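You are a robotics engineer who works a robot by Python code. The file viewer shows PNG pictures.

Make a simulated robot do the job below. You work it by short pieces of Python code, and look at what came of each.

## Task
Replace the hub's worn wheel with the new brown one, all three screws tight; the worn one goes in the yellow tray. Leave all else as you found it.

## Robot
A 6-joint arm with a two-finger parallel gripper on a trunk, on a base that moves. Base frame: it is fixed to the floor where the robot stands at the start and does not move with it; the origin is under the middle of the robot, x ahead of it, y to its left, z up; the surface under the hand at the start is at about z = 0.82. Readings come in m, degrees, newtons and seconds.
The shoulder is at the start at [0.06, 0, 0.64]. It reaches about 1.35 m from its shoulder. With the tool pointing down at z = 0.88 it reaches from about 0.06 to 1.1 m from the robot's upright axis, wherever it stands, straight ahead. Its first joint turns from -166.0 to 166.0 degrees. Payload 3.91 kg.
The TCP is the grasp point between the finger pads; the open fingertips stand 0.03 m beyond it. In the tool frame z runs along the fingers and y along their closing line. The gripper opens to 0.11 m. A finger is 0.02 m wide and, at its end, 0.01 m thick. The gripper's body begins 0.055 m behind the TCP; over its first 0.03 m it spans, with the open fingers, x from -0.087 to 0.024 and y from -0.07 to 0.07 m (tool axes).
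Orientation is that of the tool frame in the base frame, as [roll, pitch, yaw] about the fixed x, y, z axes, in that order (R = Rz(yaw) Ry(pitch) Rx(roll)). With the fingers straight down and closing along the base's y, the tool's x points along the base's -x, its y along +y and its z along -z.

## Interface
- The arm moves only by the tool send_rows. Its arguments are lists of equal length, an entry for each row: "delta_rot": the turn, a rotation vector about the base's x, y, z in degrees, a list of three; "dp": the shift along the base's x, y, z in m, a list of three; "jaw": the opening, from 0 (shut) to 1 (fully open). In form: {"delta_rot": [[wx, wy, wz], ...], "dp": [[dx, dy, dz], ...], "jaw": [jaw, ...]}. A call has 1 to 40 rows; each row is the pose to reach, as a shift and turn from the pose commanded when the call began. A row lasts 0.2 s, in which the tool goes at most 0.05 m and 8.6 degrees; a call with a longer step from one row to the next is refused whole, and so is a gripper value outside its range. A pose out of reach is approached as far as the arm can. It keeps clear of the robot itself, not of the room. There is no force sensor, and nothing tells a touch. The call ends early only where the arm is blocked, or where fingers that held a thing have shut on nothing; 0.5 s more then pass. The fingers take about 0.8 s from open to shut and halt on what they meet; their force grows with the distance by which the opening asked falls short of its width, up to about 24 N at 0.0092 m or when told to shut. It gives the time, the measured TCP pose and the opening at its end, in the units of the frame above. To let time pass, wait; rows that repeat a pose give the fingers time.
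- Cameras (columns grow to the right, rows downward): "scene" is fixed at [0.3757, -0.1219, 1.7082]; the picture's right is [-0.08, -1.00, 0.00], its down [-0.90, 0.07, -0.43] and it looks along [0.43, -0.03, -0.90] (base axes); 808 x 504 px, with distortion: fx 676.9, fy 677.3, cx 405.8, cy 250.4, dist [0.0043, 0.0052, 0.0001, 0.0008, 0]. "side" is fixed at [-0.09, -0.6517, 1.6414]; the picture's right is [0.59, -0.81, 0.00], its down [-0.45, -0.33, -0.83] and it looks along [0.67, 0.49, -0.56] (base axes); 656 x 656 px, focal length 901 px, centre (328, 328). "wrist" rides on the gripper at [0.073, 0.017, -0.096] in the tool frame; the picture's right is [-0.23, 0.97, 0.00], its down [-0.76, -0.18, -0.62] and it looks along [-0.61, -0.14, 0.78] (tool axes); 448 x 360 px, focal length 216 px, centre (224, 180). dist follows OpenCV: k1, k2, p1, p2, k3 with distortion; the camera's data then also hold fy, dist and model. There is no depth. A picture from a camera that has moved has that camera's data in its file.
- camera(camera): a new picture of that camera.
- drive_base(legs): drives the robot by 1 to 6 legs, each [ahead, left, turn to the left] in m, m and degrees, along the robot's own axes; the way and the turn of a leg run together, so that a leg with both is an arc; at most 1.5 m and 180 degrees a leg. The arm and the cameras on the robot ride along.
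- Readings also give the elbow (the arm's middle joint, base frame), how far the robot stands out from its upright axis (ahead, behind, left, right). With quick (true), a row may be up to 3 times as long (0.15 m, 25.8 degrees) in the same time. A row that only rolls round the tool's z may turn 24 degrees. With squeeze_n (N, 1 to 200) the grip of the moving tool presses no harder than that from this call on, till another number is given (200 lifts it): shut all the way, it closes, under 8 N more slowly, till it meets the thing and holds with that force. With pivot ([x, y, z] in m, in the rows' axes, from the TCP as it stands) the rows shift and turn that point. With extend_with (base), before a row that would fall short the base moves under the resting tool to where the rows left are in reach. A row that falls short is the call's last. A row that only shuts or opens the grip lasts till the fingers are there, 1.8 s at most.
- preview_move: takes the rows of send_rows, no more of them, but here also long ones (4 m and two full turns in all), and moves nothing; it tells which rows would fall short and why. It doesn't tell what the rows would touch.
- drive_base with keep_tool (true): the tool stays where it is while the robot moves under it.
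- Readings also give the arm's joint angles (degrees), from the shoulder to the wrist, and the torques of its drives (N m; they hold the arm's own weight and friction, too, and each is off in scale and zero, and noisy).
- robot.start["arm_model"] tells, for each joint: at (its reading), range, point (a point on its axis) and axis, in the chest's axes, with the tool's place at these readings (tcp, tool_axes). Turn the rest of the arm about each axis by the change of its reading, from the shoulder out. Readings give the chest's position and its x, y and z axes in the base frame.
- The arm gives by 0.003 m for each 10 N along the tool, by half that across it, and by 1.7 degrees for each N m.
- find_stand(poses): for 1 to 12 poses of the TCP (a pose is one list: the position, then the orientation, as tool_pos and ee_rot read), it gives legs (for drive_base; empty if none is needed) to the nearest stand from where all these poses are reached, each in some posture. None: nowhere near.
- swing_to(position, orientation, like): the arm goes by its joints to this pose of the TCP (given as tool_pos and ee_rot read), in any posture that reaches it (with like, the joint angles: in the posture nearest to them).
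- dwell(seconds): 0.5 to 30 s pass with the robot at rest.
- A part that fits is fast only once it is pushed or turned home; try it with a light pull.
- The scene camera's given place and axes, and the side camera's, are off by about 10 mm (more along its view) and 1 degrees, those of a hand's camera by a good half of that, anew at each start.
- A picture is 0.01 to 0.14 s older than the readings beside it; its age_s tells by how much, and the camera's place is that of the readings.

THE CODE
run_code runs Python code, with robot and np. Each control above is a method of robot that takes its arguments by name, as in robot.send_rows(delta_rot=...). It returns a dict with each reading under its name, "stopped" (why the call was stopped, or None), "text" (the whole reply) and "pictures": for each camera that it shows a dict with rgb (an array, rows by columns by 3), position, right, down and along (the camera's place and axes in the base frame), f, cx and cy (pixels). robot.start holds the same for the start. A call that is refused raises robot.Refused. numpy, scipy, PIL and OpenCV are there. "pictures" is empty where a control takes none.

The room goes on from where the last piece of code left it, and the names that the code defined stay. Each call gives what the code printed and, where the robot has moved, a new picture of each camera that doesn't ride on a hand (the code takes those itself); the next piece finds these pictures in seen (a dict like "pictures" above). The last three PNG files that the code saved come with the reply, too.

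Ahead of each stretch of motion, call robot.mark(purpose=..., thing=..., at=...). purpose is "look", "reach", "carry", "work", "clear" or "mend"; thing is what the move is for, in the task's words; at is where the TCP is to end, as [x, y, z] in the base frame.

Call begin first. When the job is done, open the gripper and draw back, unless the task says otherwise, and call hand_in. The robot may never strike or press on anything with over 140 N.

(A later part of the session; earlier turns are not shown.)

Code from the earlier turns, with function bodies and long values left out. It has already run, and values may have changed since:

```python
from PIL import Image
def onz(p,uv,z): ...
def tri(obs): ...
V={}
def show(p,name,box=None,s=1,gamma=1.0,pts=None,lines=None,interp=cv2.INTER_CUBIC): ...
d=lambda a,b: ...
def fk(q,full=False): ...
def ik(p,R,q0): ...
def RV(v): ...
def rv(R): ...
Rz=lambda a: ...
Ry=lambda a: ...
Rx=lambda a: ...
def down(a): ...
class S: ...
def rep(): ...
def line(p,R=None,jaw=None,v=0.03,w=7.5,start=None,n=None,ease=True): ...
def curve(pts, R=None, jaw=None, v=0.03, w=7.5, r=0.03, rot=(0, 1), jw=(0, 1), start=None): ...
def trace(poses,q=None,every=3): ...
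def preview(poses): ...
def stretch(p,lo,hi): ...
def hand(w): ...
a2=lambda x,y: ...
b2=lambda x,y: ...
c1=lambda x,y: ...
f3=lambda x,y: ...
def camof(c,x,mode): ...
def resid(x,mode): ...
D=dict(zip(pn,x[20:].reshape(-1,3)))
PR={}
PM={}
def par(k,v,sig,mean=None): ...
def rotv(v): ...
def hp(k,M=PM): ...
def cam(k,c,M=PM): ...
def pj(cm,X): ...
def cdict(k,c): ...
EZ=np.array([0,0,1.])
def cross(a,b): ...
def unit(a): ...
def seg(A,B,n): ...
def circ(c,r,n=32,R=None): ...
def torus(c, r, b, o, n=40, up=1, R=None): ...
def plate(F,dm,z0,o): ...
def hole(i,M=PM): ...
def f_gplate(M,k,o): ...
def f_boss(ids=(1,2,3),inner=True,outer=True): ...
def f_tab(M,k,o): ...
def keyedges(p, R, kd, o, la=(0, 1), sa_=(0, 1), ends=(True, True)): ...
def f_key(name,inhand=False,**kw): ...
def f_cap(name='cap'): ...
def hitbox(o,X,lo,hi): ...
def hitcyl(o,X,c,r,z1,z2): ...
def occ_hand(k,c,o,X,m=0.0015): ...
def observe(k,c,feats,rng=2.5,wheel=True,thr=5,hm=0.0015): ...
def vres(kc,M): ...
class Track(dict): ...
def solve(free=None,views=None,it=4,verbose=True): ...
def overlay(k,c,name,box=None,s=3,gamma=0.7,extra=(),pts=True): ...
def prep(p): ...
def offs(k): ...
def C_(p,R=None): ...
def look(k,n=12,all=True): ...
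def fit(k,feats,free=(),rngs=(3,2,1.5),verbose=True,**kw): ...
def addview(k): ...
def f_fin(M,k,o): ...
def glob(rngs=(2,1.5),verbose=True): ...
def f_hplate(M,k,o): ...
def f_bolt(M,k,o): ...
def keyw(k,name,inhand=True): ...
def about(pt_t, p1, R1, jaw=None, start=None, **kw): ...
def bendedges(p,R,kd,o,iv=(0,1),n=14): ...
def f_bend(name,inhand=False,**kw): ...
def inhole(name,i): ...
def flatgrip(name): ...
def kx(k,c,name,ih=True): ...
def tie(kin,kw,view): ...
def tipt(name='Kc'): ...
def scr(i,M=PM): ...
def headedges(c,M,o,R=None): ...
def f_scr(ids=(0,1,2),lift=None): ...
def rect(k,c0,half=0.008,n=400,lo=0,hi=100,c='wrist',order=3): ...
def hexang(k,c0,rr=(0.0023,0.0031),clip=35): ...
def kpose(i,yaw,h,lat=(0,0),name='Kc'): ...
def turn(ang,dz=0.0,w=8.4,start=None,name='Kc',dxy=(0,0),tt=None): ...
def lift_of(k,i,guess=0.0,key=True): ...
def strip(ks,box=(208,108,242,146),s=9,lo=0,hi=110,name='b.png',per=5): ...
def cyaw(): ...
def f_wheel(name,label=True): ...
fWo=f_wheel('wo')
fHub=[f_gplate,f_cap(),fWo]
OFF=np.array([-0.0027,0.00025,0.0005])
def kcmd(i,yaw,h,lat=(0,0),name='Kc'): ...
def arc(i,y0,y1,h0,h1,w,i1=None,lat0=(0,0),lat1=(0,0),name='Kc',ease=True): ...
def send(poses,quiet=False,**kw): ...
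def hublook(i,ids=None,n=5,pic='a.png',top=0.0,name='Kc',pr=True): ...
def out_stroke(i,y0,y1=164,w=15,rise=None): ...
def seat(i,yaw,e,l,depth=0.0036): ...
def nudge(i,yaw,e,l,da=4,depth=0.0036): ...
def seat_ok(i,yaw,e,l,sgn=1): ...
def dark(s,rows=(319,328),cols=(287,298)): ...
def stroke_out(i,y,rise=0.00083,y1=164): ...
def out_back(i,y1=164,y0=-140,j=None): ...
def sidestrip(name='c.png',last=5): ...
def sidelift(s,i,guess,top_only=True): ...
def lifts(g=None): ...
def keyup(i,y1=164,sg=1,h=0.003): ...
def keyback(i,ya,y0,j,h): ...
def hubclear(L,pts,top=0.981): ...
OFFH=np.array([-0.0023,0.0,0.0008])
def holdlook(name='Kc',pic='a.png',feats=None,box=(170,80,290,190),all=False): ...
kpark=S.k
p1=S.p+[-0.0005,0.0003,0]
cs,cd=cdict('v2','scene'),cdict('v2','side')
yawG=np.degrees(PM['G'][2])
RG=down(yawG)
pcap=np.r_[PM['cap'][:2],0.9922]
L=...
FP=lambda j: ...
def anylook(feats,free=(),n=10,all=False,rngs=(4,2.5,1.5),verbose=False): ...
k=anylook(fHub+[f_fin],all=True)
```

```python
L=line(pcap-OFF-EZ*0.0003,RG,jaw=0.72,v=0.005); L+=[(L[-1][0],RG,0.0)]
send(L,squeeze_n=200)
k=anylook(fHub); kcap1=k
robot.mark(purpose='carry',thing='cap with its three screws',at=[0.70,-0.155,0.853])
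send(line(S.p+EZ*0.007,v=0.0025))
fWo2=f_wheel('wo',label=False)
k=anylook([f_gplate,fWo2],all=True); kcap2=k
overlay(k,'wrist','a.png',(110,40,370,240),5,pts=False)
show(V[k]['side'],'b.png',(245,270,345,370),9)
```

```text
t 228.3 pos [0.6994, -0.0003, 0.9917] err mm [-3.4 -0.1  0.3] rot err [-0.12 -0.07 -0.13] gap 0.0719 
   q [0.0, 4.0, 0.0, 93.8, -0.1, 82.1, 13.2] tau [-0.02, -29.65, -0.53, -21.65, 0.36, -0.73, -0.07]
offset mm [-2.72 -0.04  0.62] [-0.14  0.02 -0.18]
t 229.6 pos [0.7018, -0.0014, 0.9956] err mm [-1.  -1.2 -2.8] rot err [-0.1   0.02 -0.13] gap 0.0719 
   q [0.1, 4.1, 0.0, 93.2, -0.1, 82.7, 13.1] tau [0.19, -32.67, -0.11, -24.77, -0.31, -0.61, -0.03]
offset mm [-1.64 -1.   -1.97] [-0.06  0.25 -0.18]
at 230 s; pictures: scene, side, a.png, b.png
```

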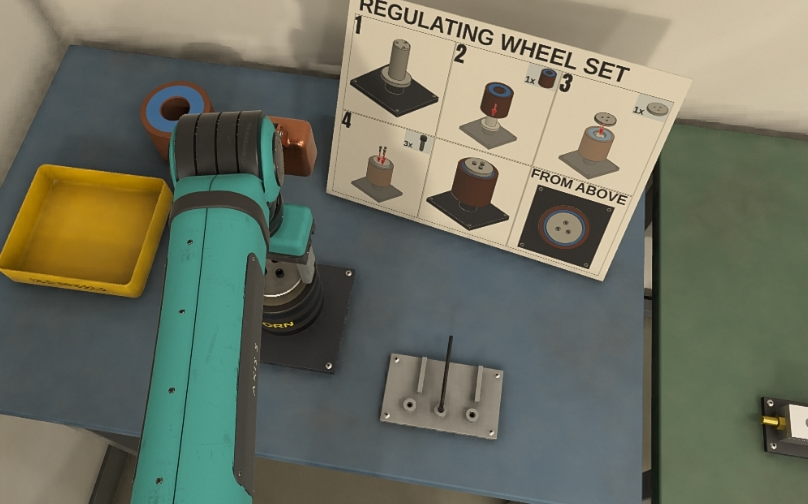

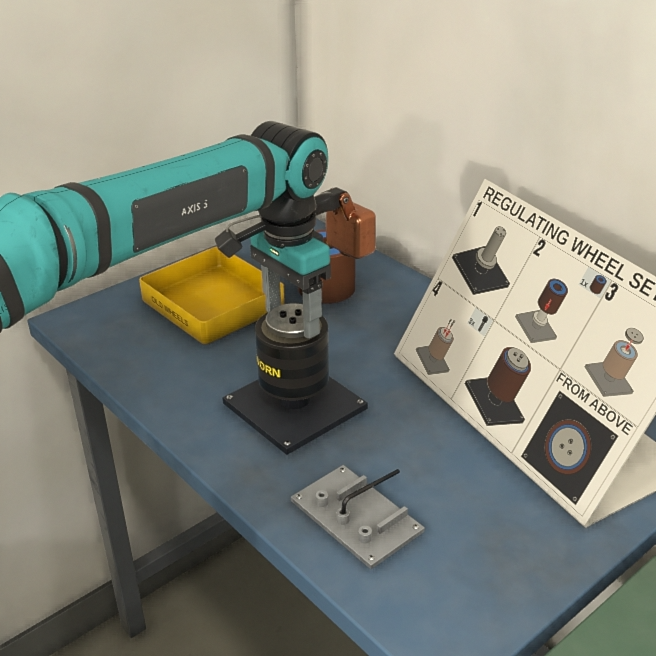

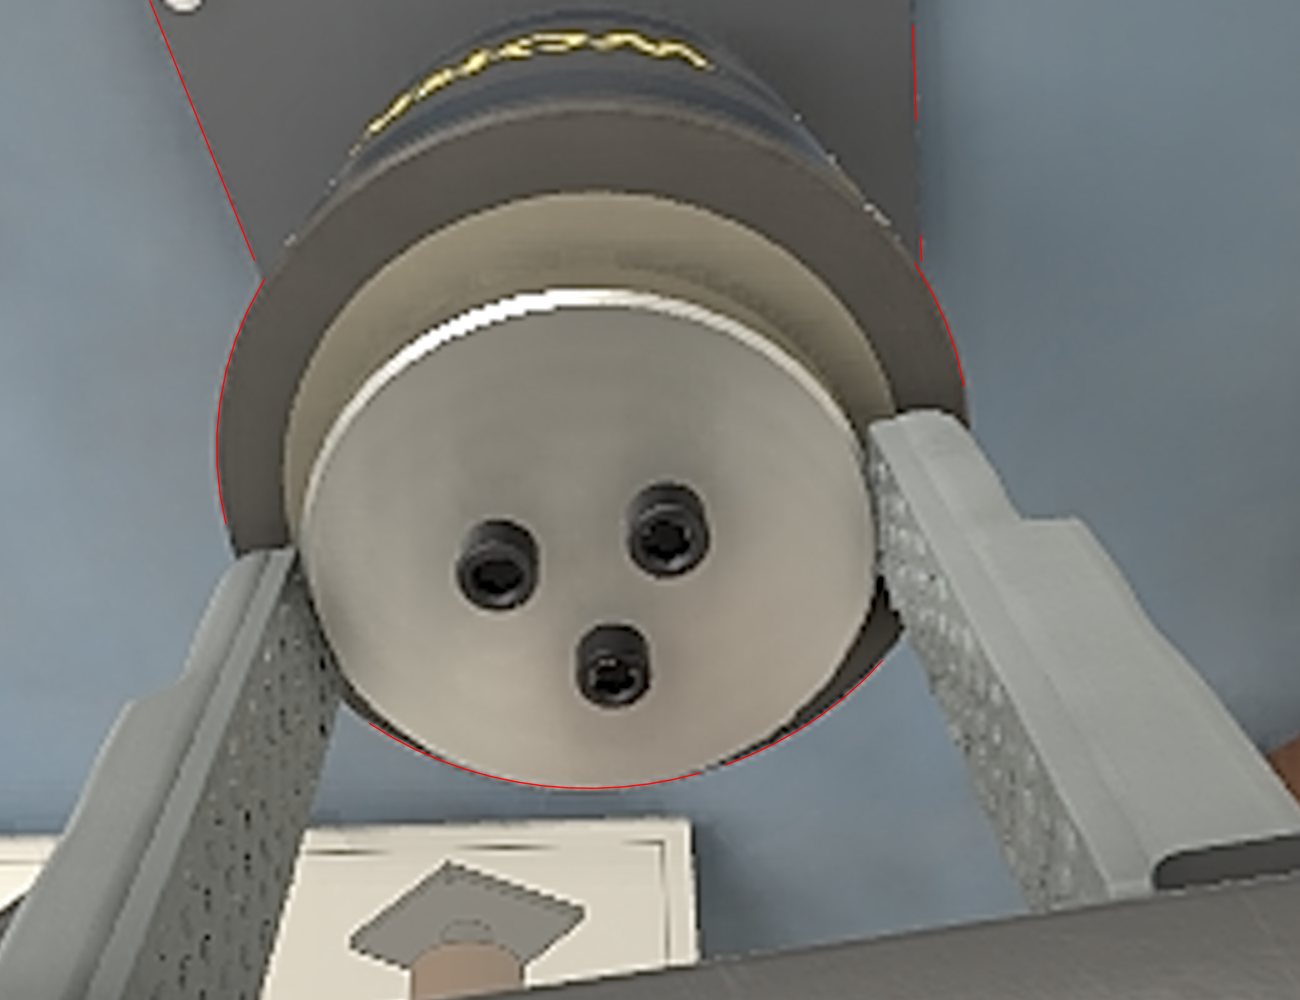

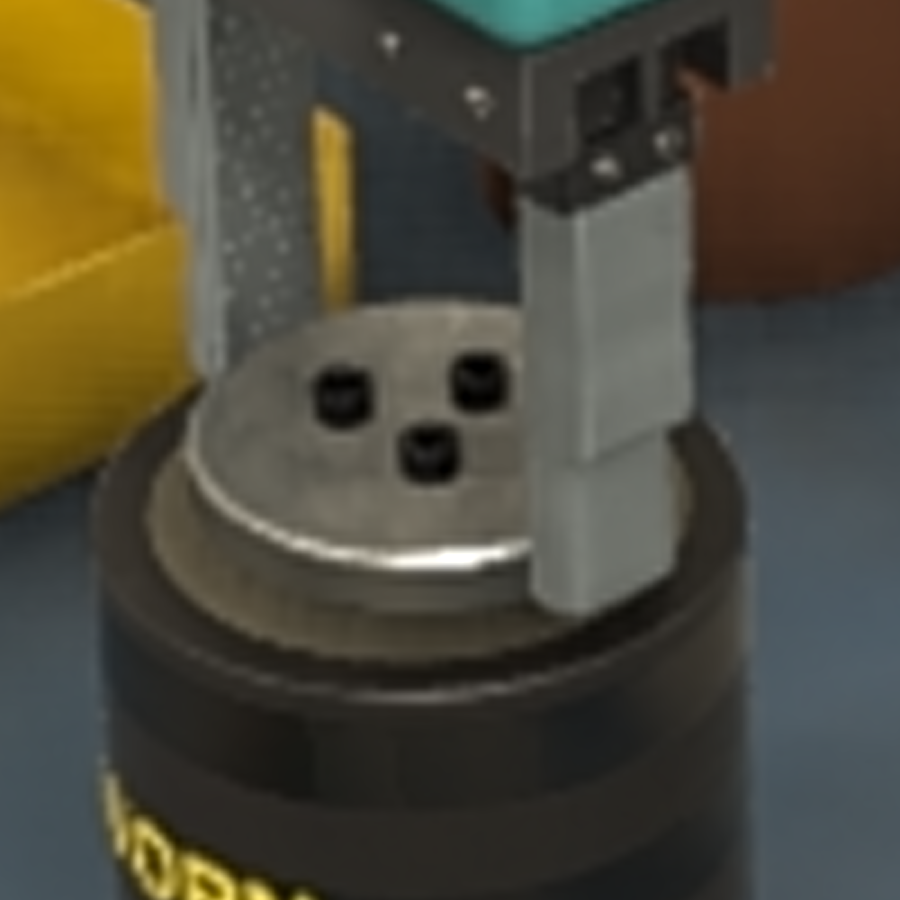

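```python
send(line(S.p+EZ*0.003+[-0.0003,0.0003,0],v=0.0015))
k=anylook([f_gplate,fWo2],all=True); kcap3=k
overlay(k,'wrist','a.png',(110,40,370,240),5,pts=False)
```

```text
t 230.6 pos [0.7007, -0.0001, 1.0006] err mm [-1.8 -0.2 -0.8] rot err [-0.19  0.05 -0.13] gap 0.0719 
   q [-0.1, 4.1, 0.0, 92.8, -0.1, 83.0, 13.2] tau [0.34, -31.89, -0.33, -23.86, 0.02, -0.28, -0.05]
offset mm [-1.41 -0.15 -1.35] [-0.16  0.09 -0.14]
at 231 s; pictures: scene, side, a.png
```

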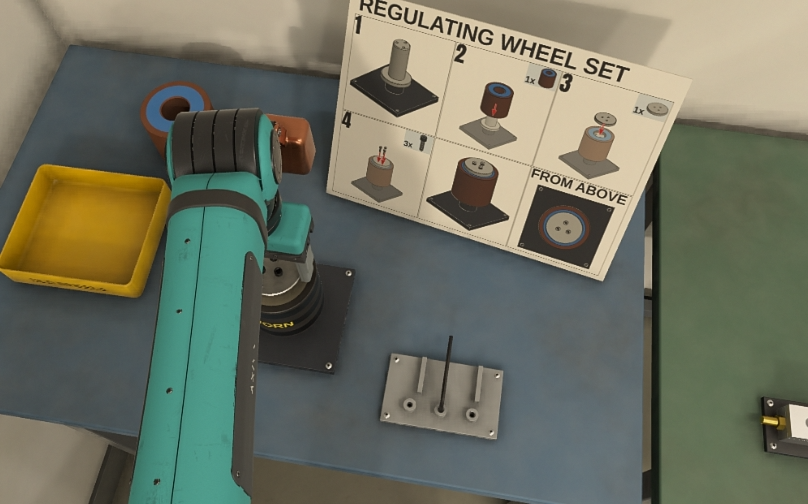

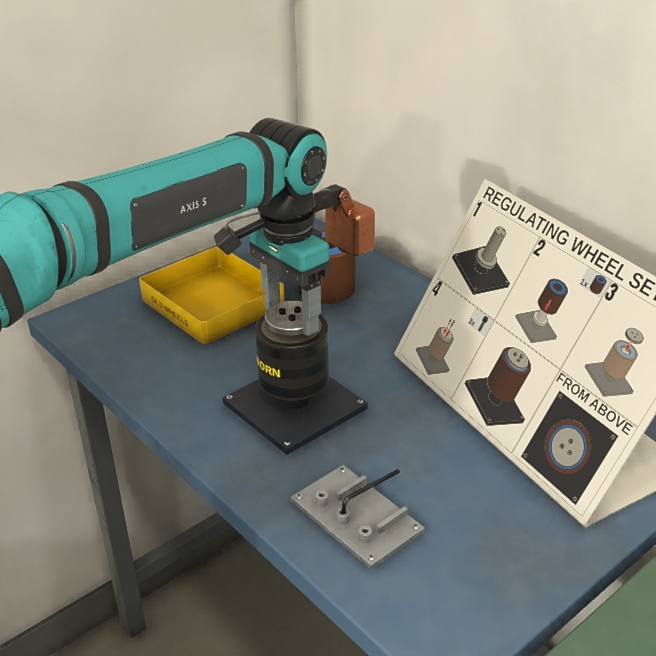

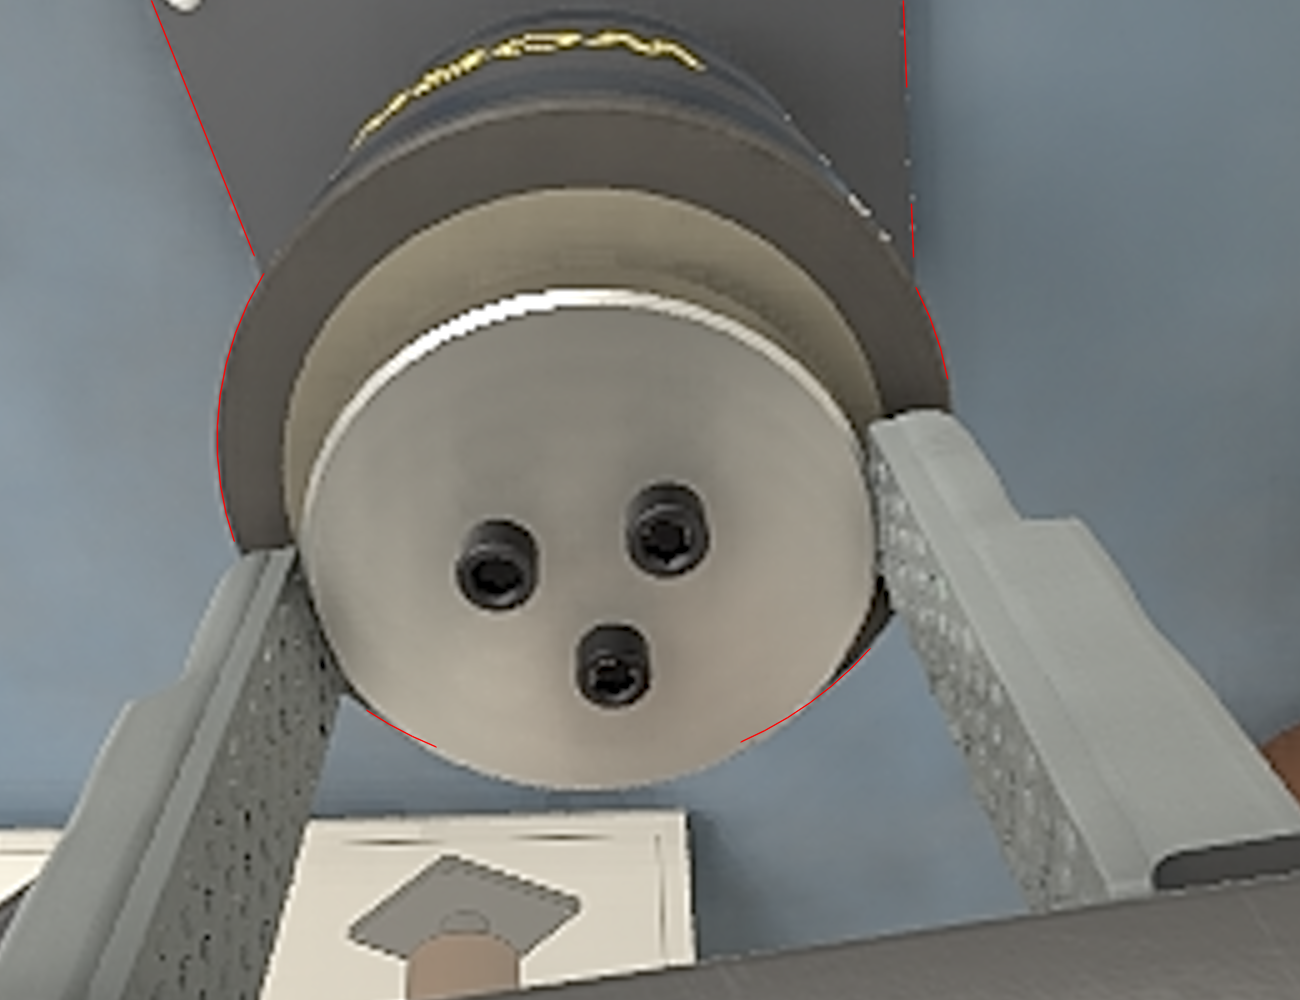

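```python
spot=np.array([0.696,-0.148,0.82])
OFFC=np.array([-0.002,0,-0.0007])
pset=spot+EZ*0.032
L=curve([S.p+EZ*0.022,pset-OFFC+[0,0.01,0.17],pset-OFFC+EZ*0.008],v=0.03,r=0.05)
L+=line(pset-OFFC+EZ*0.003,start=L[-1],v=0.005)
CP=list(circ(np.array([0,0,0.032]),0.036,12))+list(circ(np.array([0,0,0.04]),0.015,8))+FP(0.66)
print([round(hubclear([l],CP,0.96),3) for l in L]); assert hubclear(L,CP,0.96)>0.004
send(L)
S.capon=False
k=anylook([f_gplate,f_hplate],all=True)
overlay(k,'wrist','a.png',(110,40,370,240),5,pts=False)
show(V[k]['side'],'b.png',(245,290,345,370),10)
```

```text
[np.float64(0.016), np.float64(0.023), np.float64(0.023), np.float64(0.025), np.float64(0.026), np.float64(0.038), np.float64(0.043), np.float64(0.045), np.float64(0.047), np.float64(0.049), np.float64(0.05), np.float64(0.05), np.float64(0.05)]
t 233.6 pos [0.6955, -0.1495, 0.8575] err mm [-2.5 -1.5  1.8] rot err [-0.1   0.02 -0.13] gap 0.0719 
   q [13.1, 7.4, 0.0, 104.1, -0.1, 68.4, 0.0] tau [1.01, -35.25, -0.6, -22.66, 0.08, -0.35, -0.06]
offset mm [-3.24 -0.9   1.44] [-0.13  0.07 -0.14]
at 234 s; pictures: scene, side, a.png, b.png
```

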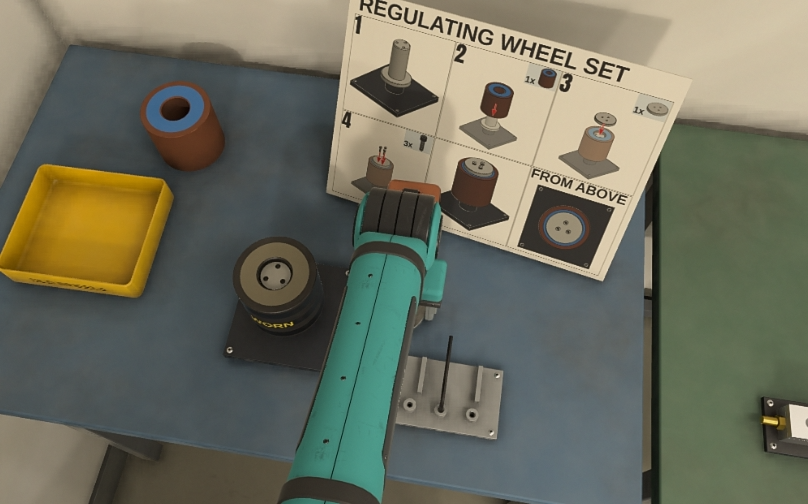

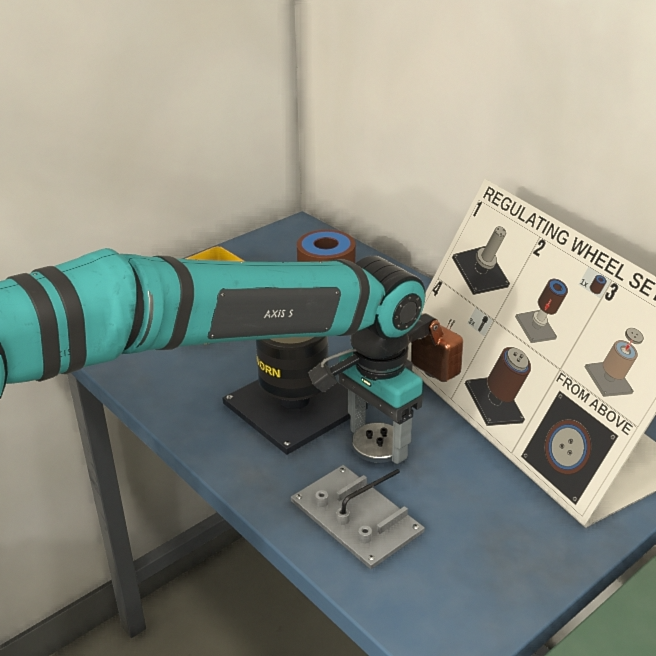

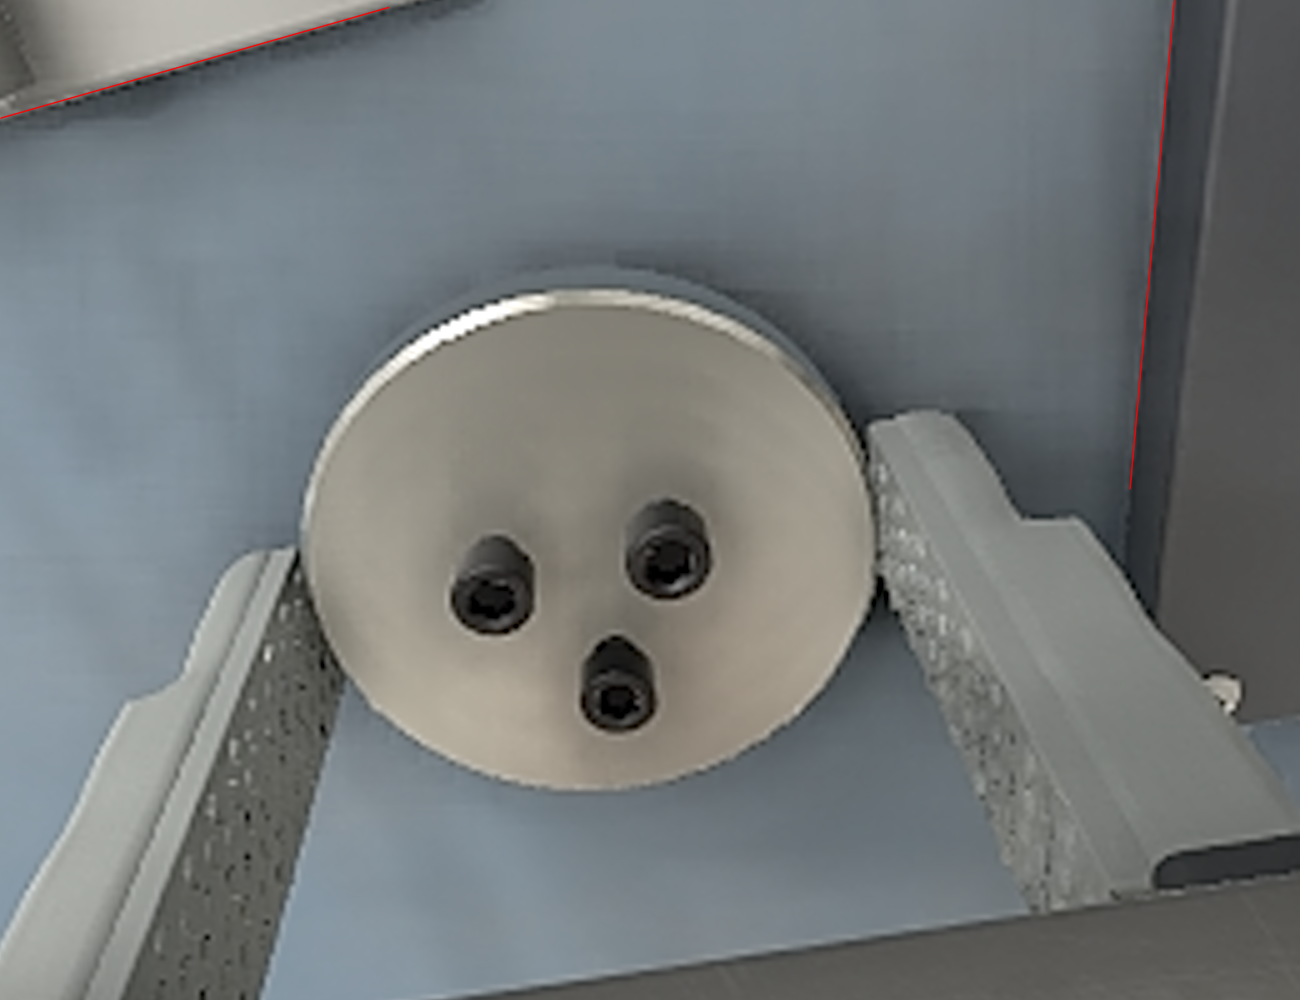

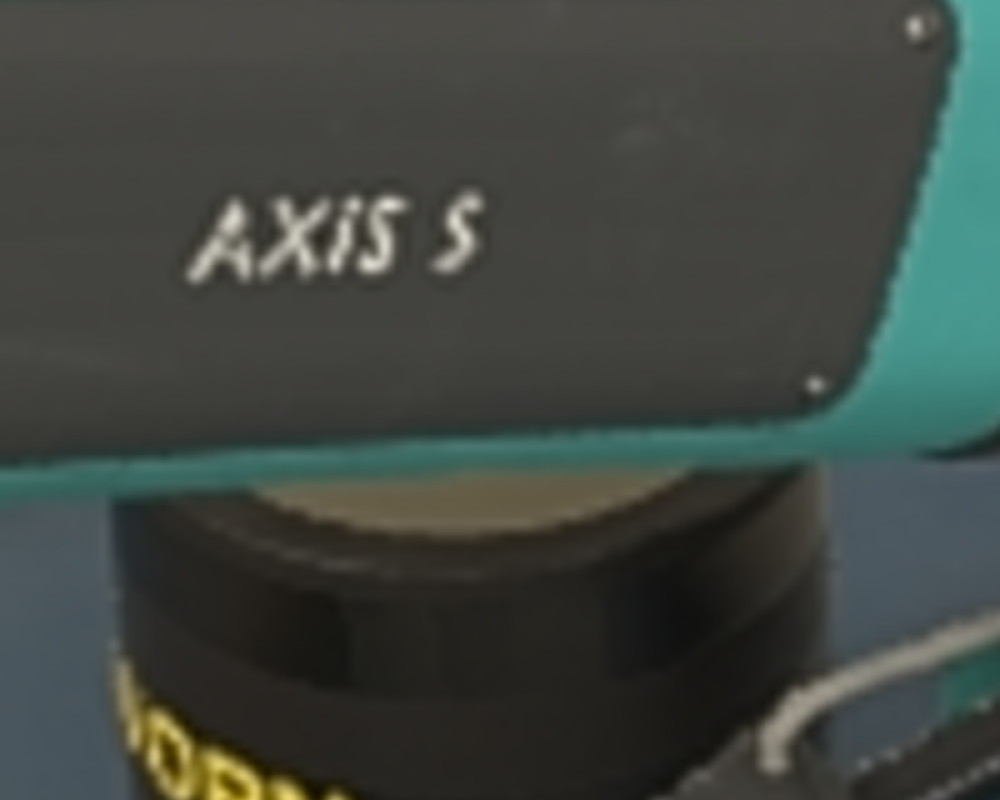

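```python
kset=S.k; pcapset,Rcapset=hp(kset)
pw=np.r_[PM['wo'][:2],0.945]
robot.mark(purpose='clear',thing='cap with its three screws',at=[float(v) for v in pcapset+EZ*0.03])
send([(S.p-EZ*0.0005,S.R,0.0),(S.p-EZ*0.0005,S.R,0.8)])
robot.mark(purpose='reach',thing='worn wheel',at=[float(v) for v in pw])
L=curve([S.p+EZ*0.165,pw-OFF+EZ*0.075,pw-OFF+EZ*0.05],RG,jaw=1.0,v=0.03,r=0.04,jw=(.2,.6))
print([round(hubclear([l],FP(l[2]),0.96),3) for l in L]); assert hubclear(L[4:],FP(1),0.96)>0.003
send(L)
par('sp',[0.7001,-0.00015,0.954,0.019,0.001,0.0193,0.003,0.001],[.0003,.0003,.003,.001,.0005,.001,.0005,.0005])
k=anylook([f_gplate,fWo,f_fin],all=True); ksp0=k
overlay(k,'wrist','a.png',(110,40,370,240),5,pts=False)
show(V[k]['side'],'b.png',(335,410,415,480),12)
```

```text
t 234.2 pos [0.6941, -0.1481, 0.8553] err mm [-3.9 -0.1  0.1] rot err [-0.1   0.02 -0.13] gap 0.0876 
   q [13.2, 7.4, 0.0, 104.1, -0.1, 68.3, -0.1] tau [0.8, -31.88, -0.68, -21.07, 0.04, -0.26, -0.02]
[np.float64(0.042), np.float64(0.042), np.float64(0.041), np.float64(0.039), np.float64(0.036), np.float64(0.024), np.float64(0.03), np.float64(0.03), np.float64(0.03), np.float64(0.029), np.float64(0.019), np.float64(0.005)]
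t 237.1 pos [0.7004, -0.0014, 0.9945] err mm [-2.3 -1.2  0. ] rot err [-0.14 -0.17 -0.13] gap 0.11 
   q [0.0, 4.1, 0.0, 93.3, -0.1, 82.3, 13.1] tau [0.89, -30.09, -0.45, -21.48, 0.0, -0.36, -0.05]
offset mm [-1.29 -0.56  1.69] [-0.18 -0.11 -0.14]
at 237 s; pictures: scene, side, a.png, b.png
```

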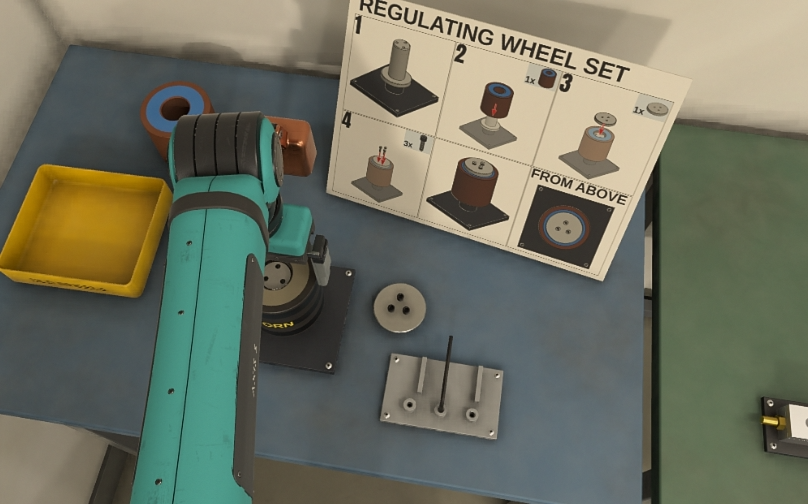

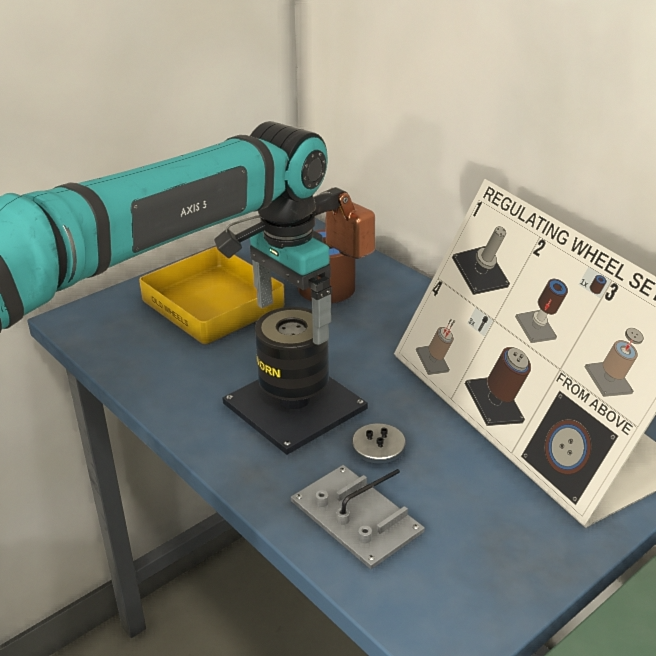

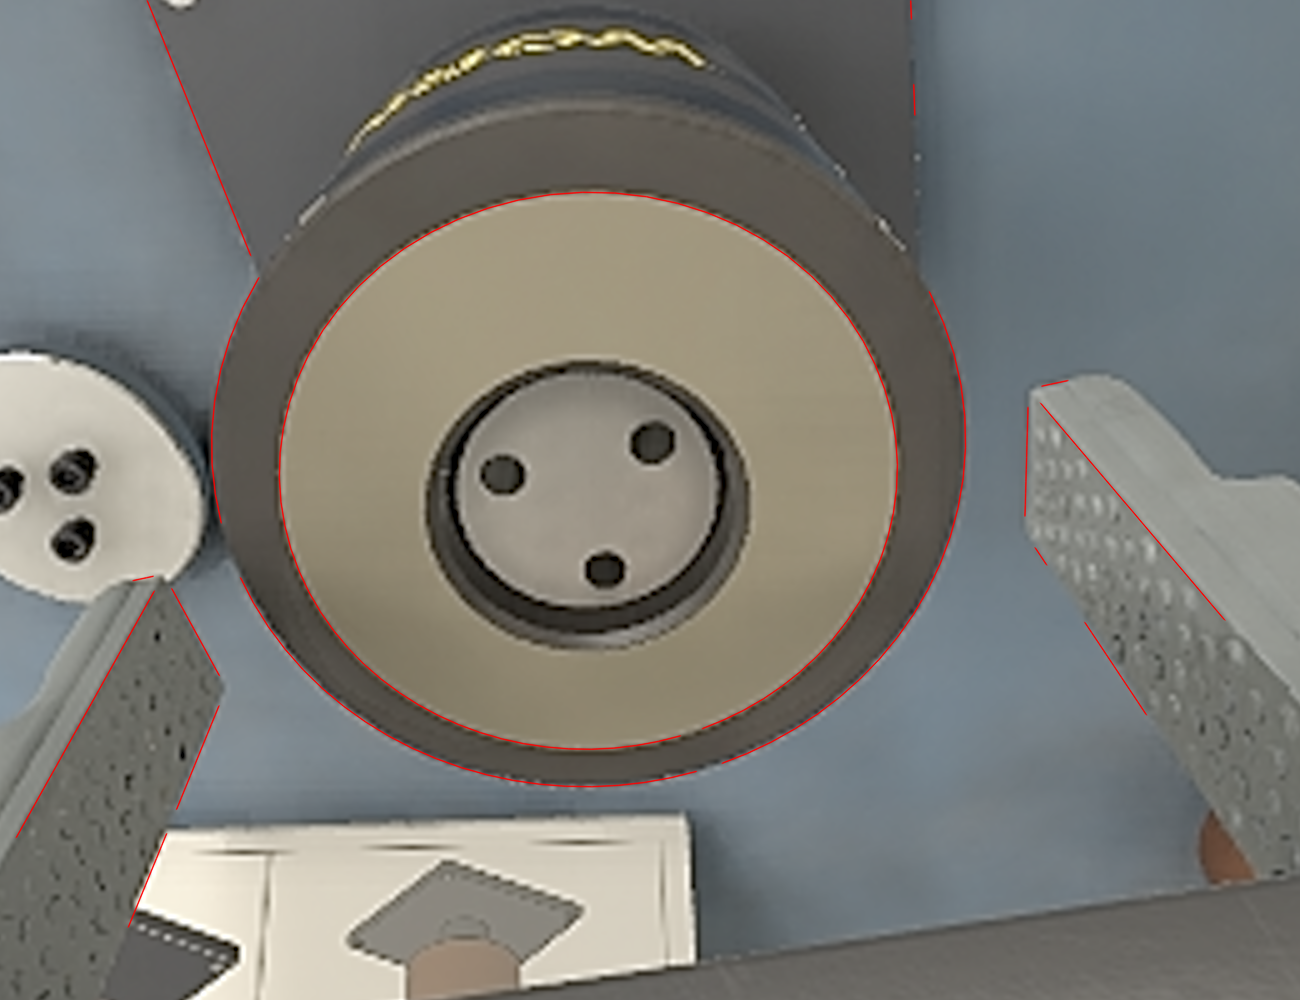

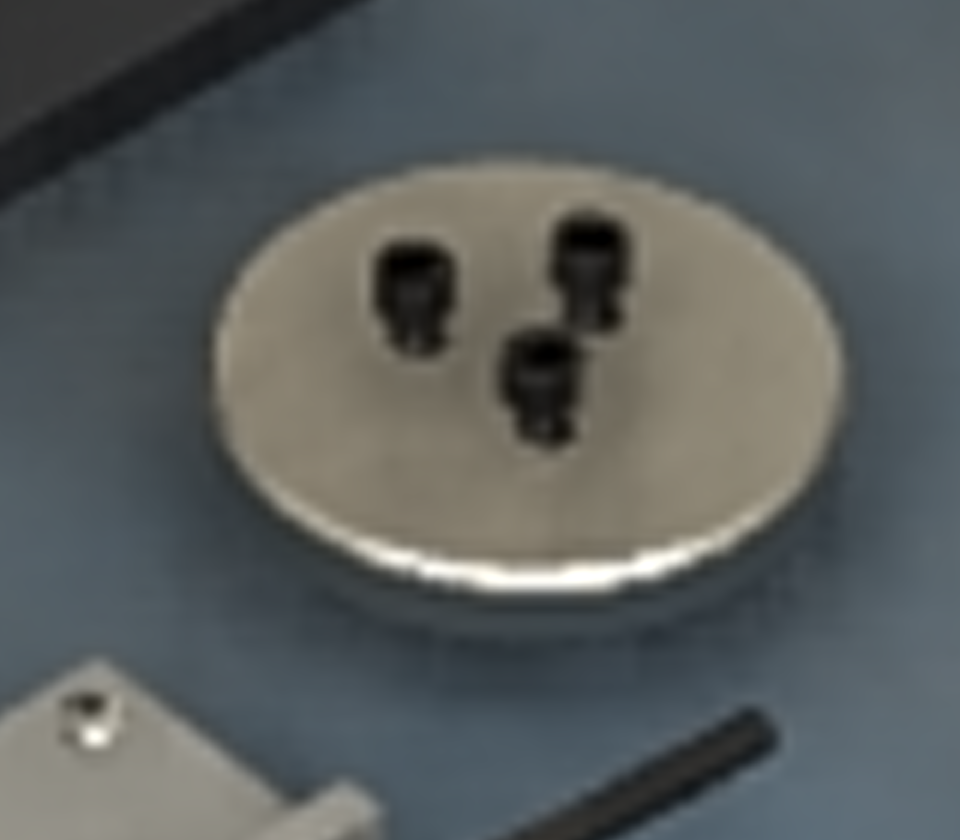

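```python
def f_sph(M,k,o): return [(circ(np.r_[scr(i,M)[:2],M['sp'][2]],M['sp'][6],20),None,1) for i in range(3)]
par('bore',[0.0225],0.002)
def f_bore(name):
    def f(M,k,o): return [(circ(M[name][:3],M['bore'][0],48),None,.7)]
    return f
PR['sp'][1][:2]=1e-5
fit(k,[f_gplate,fWo,f_fin,f_sph,f_bore('wo')],['sp','bore'],verbose=True)
L=line(pw-OFF,RG,v=0.02); L+=[(L[-1][0],RG,0.0)]
send(L)
k=anylook([f_gplate,fWo,f_sph,f_bore('wo')],['sp'],verbose=True); kw0=k
overlay(k,'wrist','a.png',(80,40,400,260),4,pts=False)
robot.mark(purpose='carry',thing='worn wheel',at=[0.84,0.287,0.898])
send(line(S.p+EZ*0.014,v=0.005))
k=anylook([f_gplate],all=True)
overlay(k,'wrist','b.png',(80,40,400,260),4,pts=False)
```

```text
n 346 med px 0.11008086651379483
dv90 [ 0.31  0.11  1.3  -0.75 -0.71  0.39] +- [0.07 0.06 0.1  1.14 1.37 1.48]
sp [700.1   -0.15 954.01  19.     1.    19.3    3.08   1.  ] +- [0.01 0.01 0.15 1.   0.5  1.   0.05 0.5 ]
bore [21.89] +- [0.07]
t 239.1 pos [0.7009, 0.0003, 0.9431] err mm [-1.8  0.5 -1.4] rot err [-0.05 -0.19 -0.23] gap 0.0999 
   q [0.0, 4.5, 0.0, 98.2, 0.0, 77.0, 13.2] tau [1.06, -29.12, -0.5, -20.86, -1.04, 0.15, -0.25]
n 173 med px 0.07697900252081066
dv91 [ 0.3  -0.2   0.26 -0.23  0.29  0.42] +- [0.05 0.03 0.08 1.01 1.4  1.46]
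sp [700.1   -0.15 954.01  19.     1.    19.3    3.08   1.  ] +- [0.01 0.01 0.1  1.   0.5  1.   0.04 0.5 ]
offset mm [-1.86 -0.28 -0.04] [-0.03 -0.13 -0.25]
t 240.4 pos [0.7021, -0.0009, 0.9581] err mm [-0.6 -0.7 -0.4] rot err [-0.02 -0.1  -0.13] gap 0.0999 
   q [0.1, 4.2, 0.0, 97.0, 0.0, 78.5, 13.0] tau [0.89, -38.7, -0.84, -29.69, 0.13, -0.37, -0.07]
offset mm [-1.2  -0.75 -0.5 ] [ 0.05 -0.08 -0.14]
at 240 s; pictures: scene, side, a.png, b.png
```

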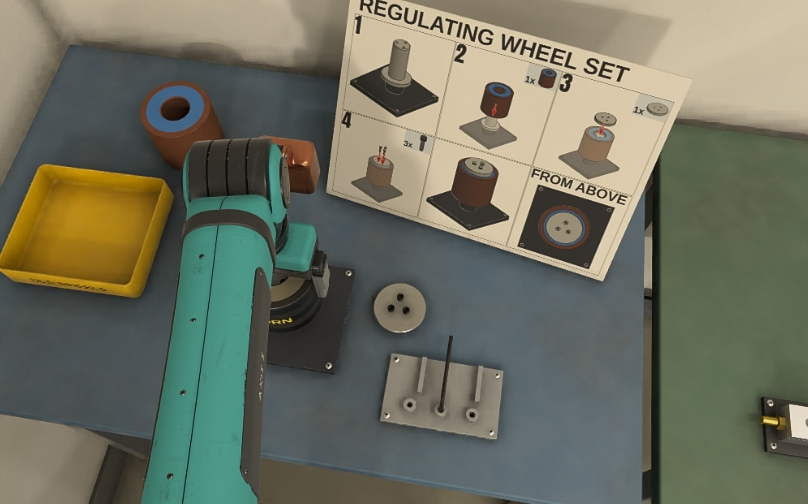

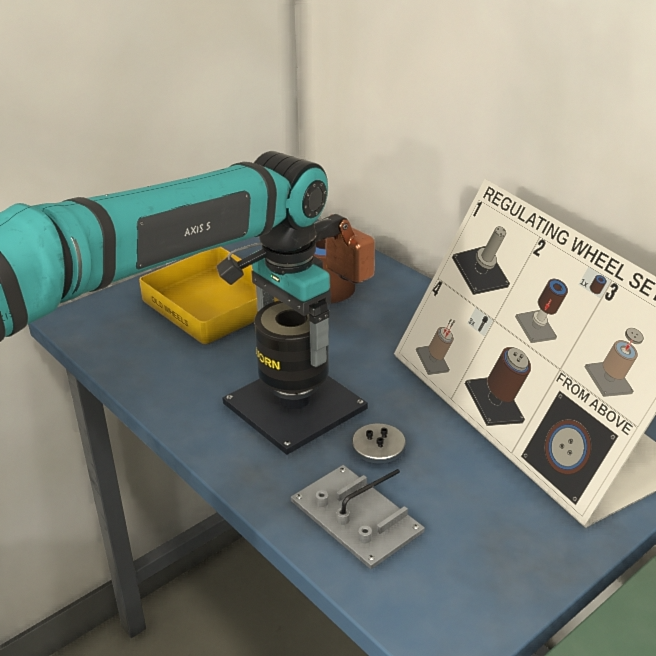

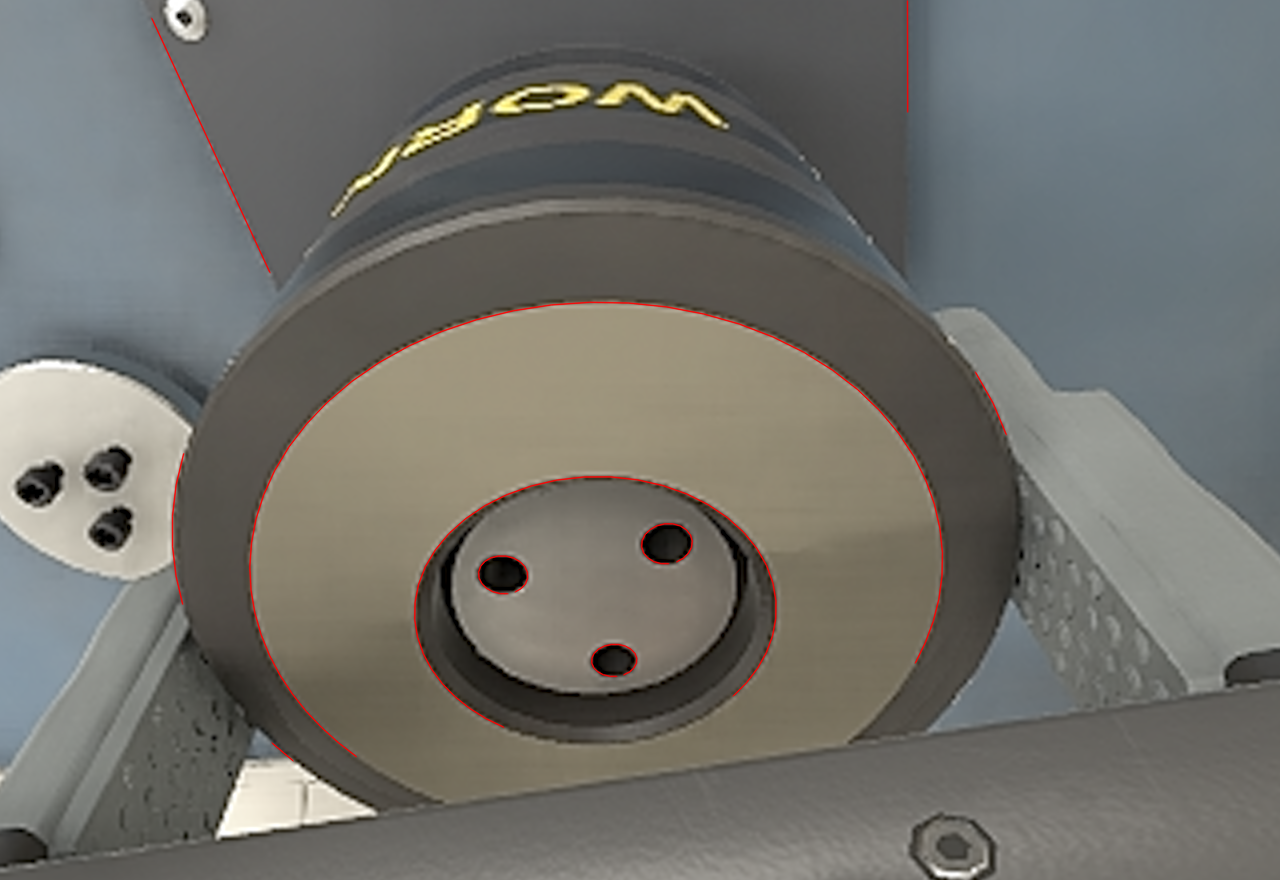

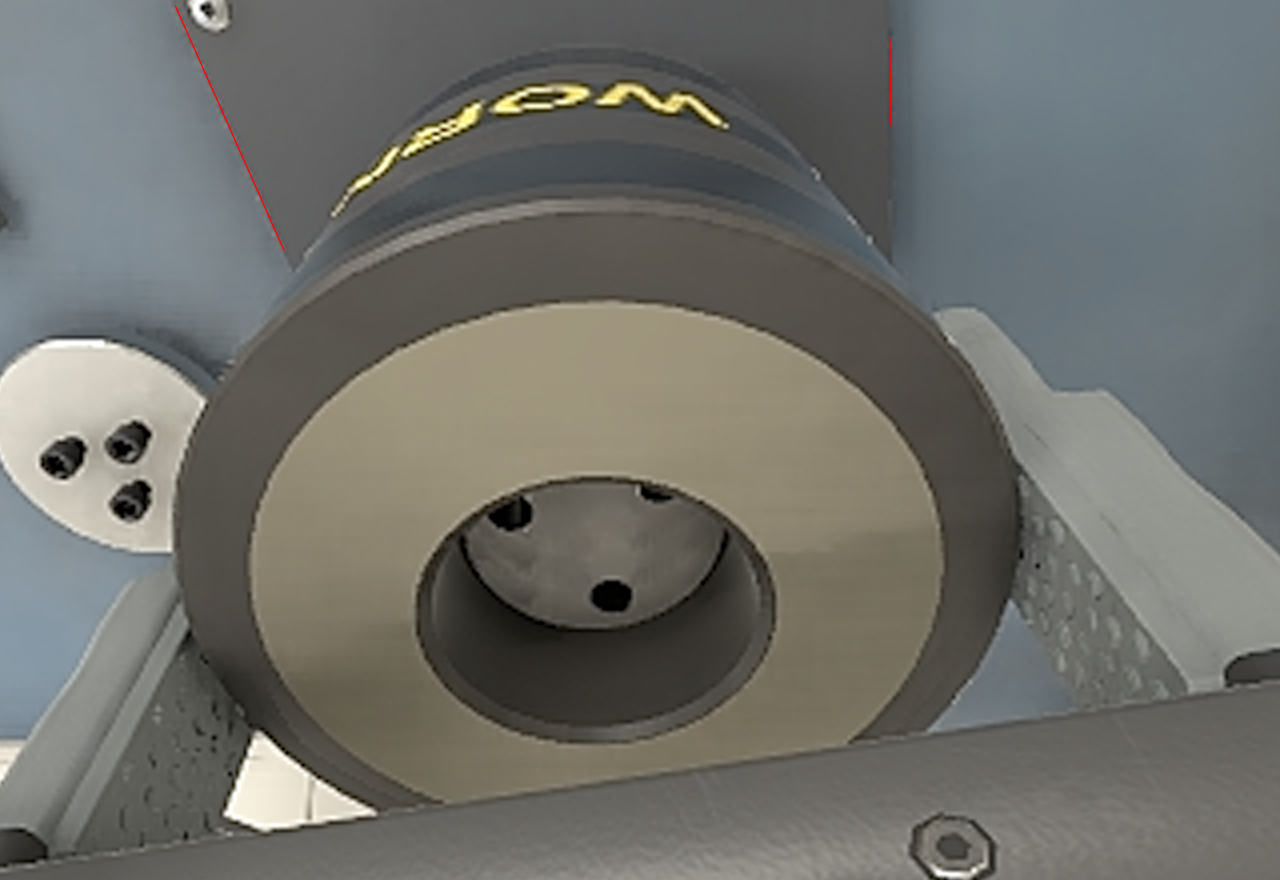

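```python
ptray=np.array([0.840,0.287,0.8975])
L=line(S.p+[-0.0005,0.0003,0.075],v=0.02)[:-1]
top=S.p+[-0.0005,0.0003,0.105]
L=curve([top,ptray-OFF+[-0.02,-0.04,0.15],ptray-OFF+EZ*0.07,ptray-OFF+EZ*0.012],v=0.025,r=0.028)
L+=line(ptray-OFF+EZ*0.003,start=L[-1],v=0.005,ease=False)
for p,R,j in L[:12]: print(np.round([np.linalg.norm((p+OFF)[:2]-PM['sp'][:2]),p[2]-0.0745],4),end=' ')
assert all(np.linalg.norm((p-S.p)[:2])<0.0008 or p[2]-0.0745>0.957 or np.linalg.norm((p-S.p)[:2])>0.09 for p,R,j in L)
send(L)
look('tr0',8); show(V['tr0']['wrist'],'a.png',None,2.5)
```

```text
[0.0001 0.8962] [0.0003 0.9206] [0.0004 0.945 ] [0.0009 0.9694] [0.0162 0.9864] [0.0405 0.9866] [0.0649 0.9851] [0.0893 0.9836] [0.1137 0.9822] [0.138  0.9807] [0.1624 0.9792] [0.1868 0.9778] t 246.5 pos [0.8399, 0.2852, 0.9013] err mm [-2.8 -1.7  1.3] rot err [-0.02 -0.1  -0.13] gap 0.0999 
   q [-20.2, 23.4, 0.0, 77.0, -0.1, 79.2, 33.3] tau [0.34, -61.32, -0.33, -29.35, 0.09, -0.36, -0.13]
at 246 s; pictures: scene, side, a.png
```

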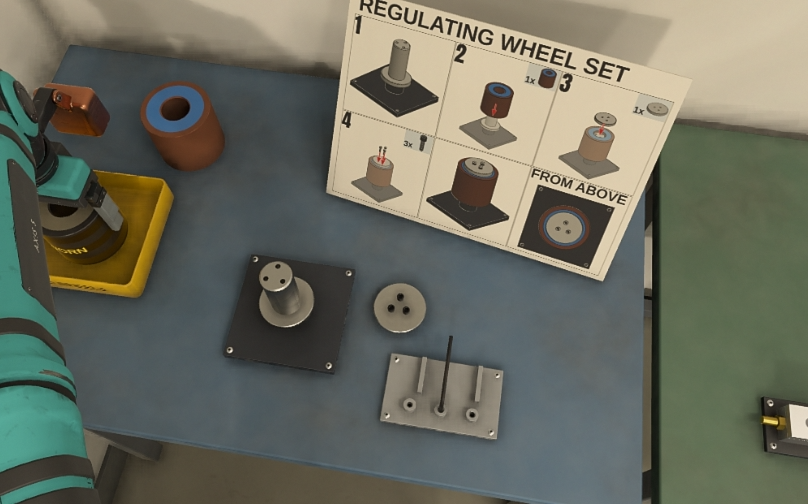

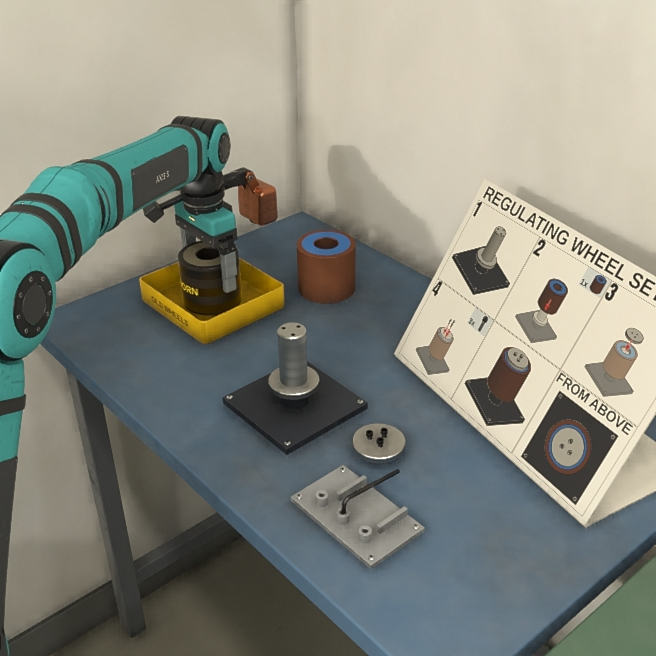

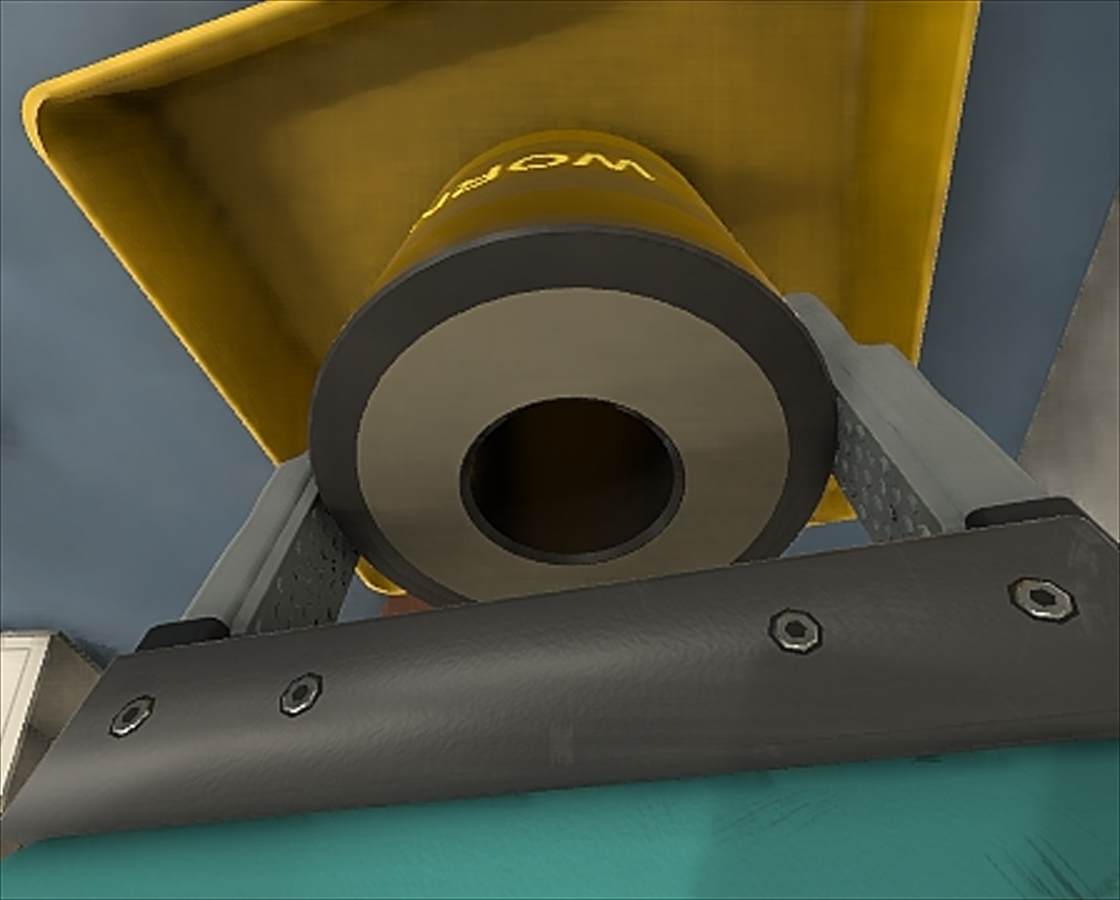

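```python
send(line(S.p-EZ*0.006,v=0.003))
par('wn',[0.988,0.154,0.910,0.041,0.05,0.0017],[.005,.005,.003,.0002,.0002,.0001])
V['tr0']['cap']=False
fWn=f_wheel('wn')
for rng in (3,2,1.5):
    for c in ('scene','side'): observe('tr0',c,[fWn,f_bore('wn')],rng)
    solve(['wn'],[('tr0','scene'),('tr0','side')],verbose=rng==1.5)
print('back edge',onz(cs,(72,45),.82),onz(cs,(335,77),.82),onz(cd,(303,212),.82),onz(cd,(420,280),.82))
a=overlay('tr0','scene',None,(125,70,235,180),6); b=overlay('tr0','side',None,(270,210,380,320),6); Image.fromarray(np.hstack([a,b])).save('a.png')
show(V['tr0']['side'],'b.png',(250,310,340,420),9)
```

```text
t 247.3 pos [0.8393, 0.2866, 0.8977] err mm [-3.4 -0.3  3.7] rot err [ 0.   -0.   -0.13] gap 0.0999 
   q [-20.2, 23.4, 0.0, 77.3, 0.0, 79.0, 33.3] tau [0.95, -55.85, -0.73, -26.51, -0.38, -0.26, -0.03]
n 305 med px 0.12325625152044864
wn [989.73 154.24 910.53  41.1   49.97   1.69] +- [0.24 0.15 0.24 0.07 0.14 0.1 ]
back edge [1.2029 0.3685 0.82  ] [ 1.1072 -0.0695  0.82  ] [1.2021 0.3692 0.82  ] [1.1088 0.0363 0.82  ]
at 247 s; pictures: scene, side, a.png, b.png
```

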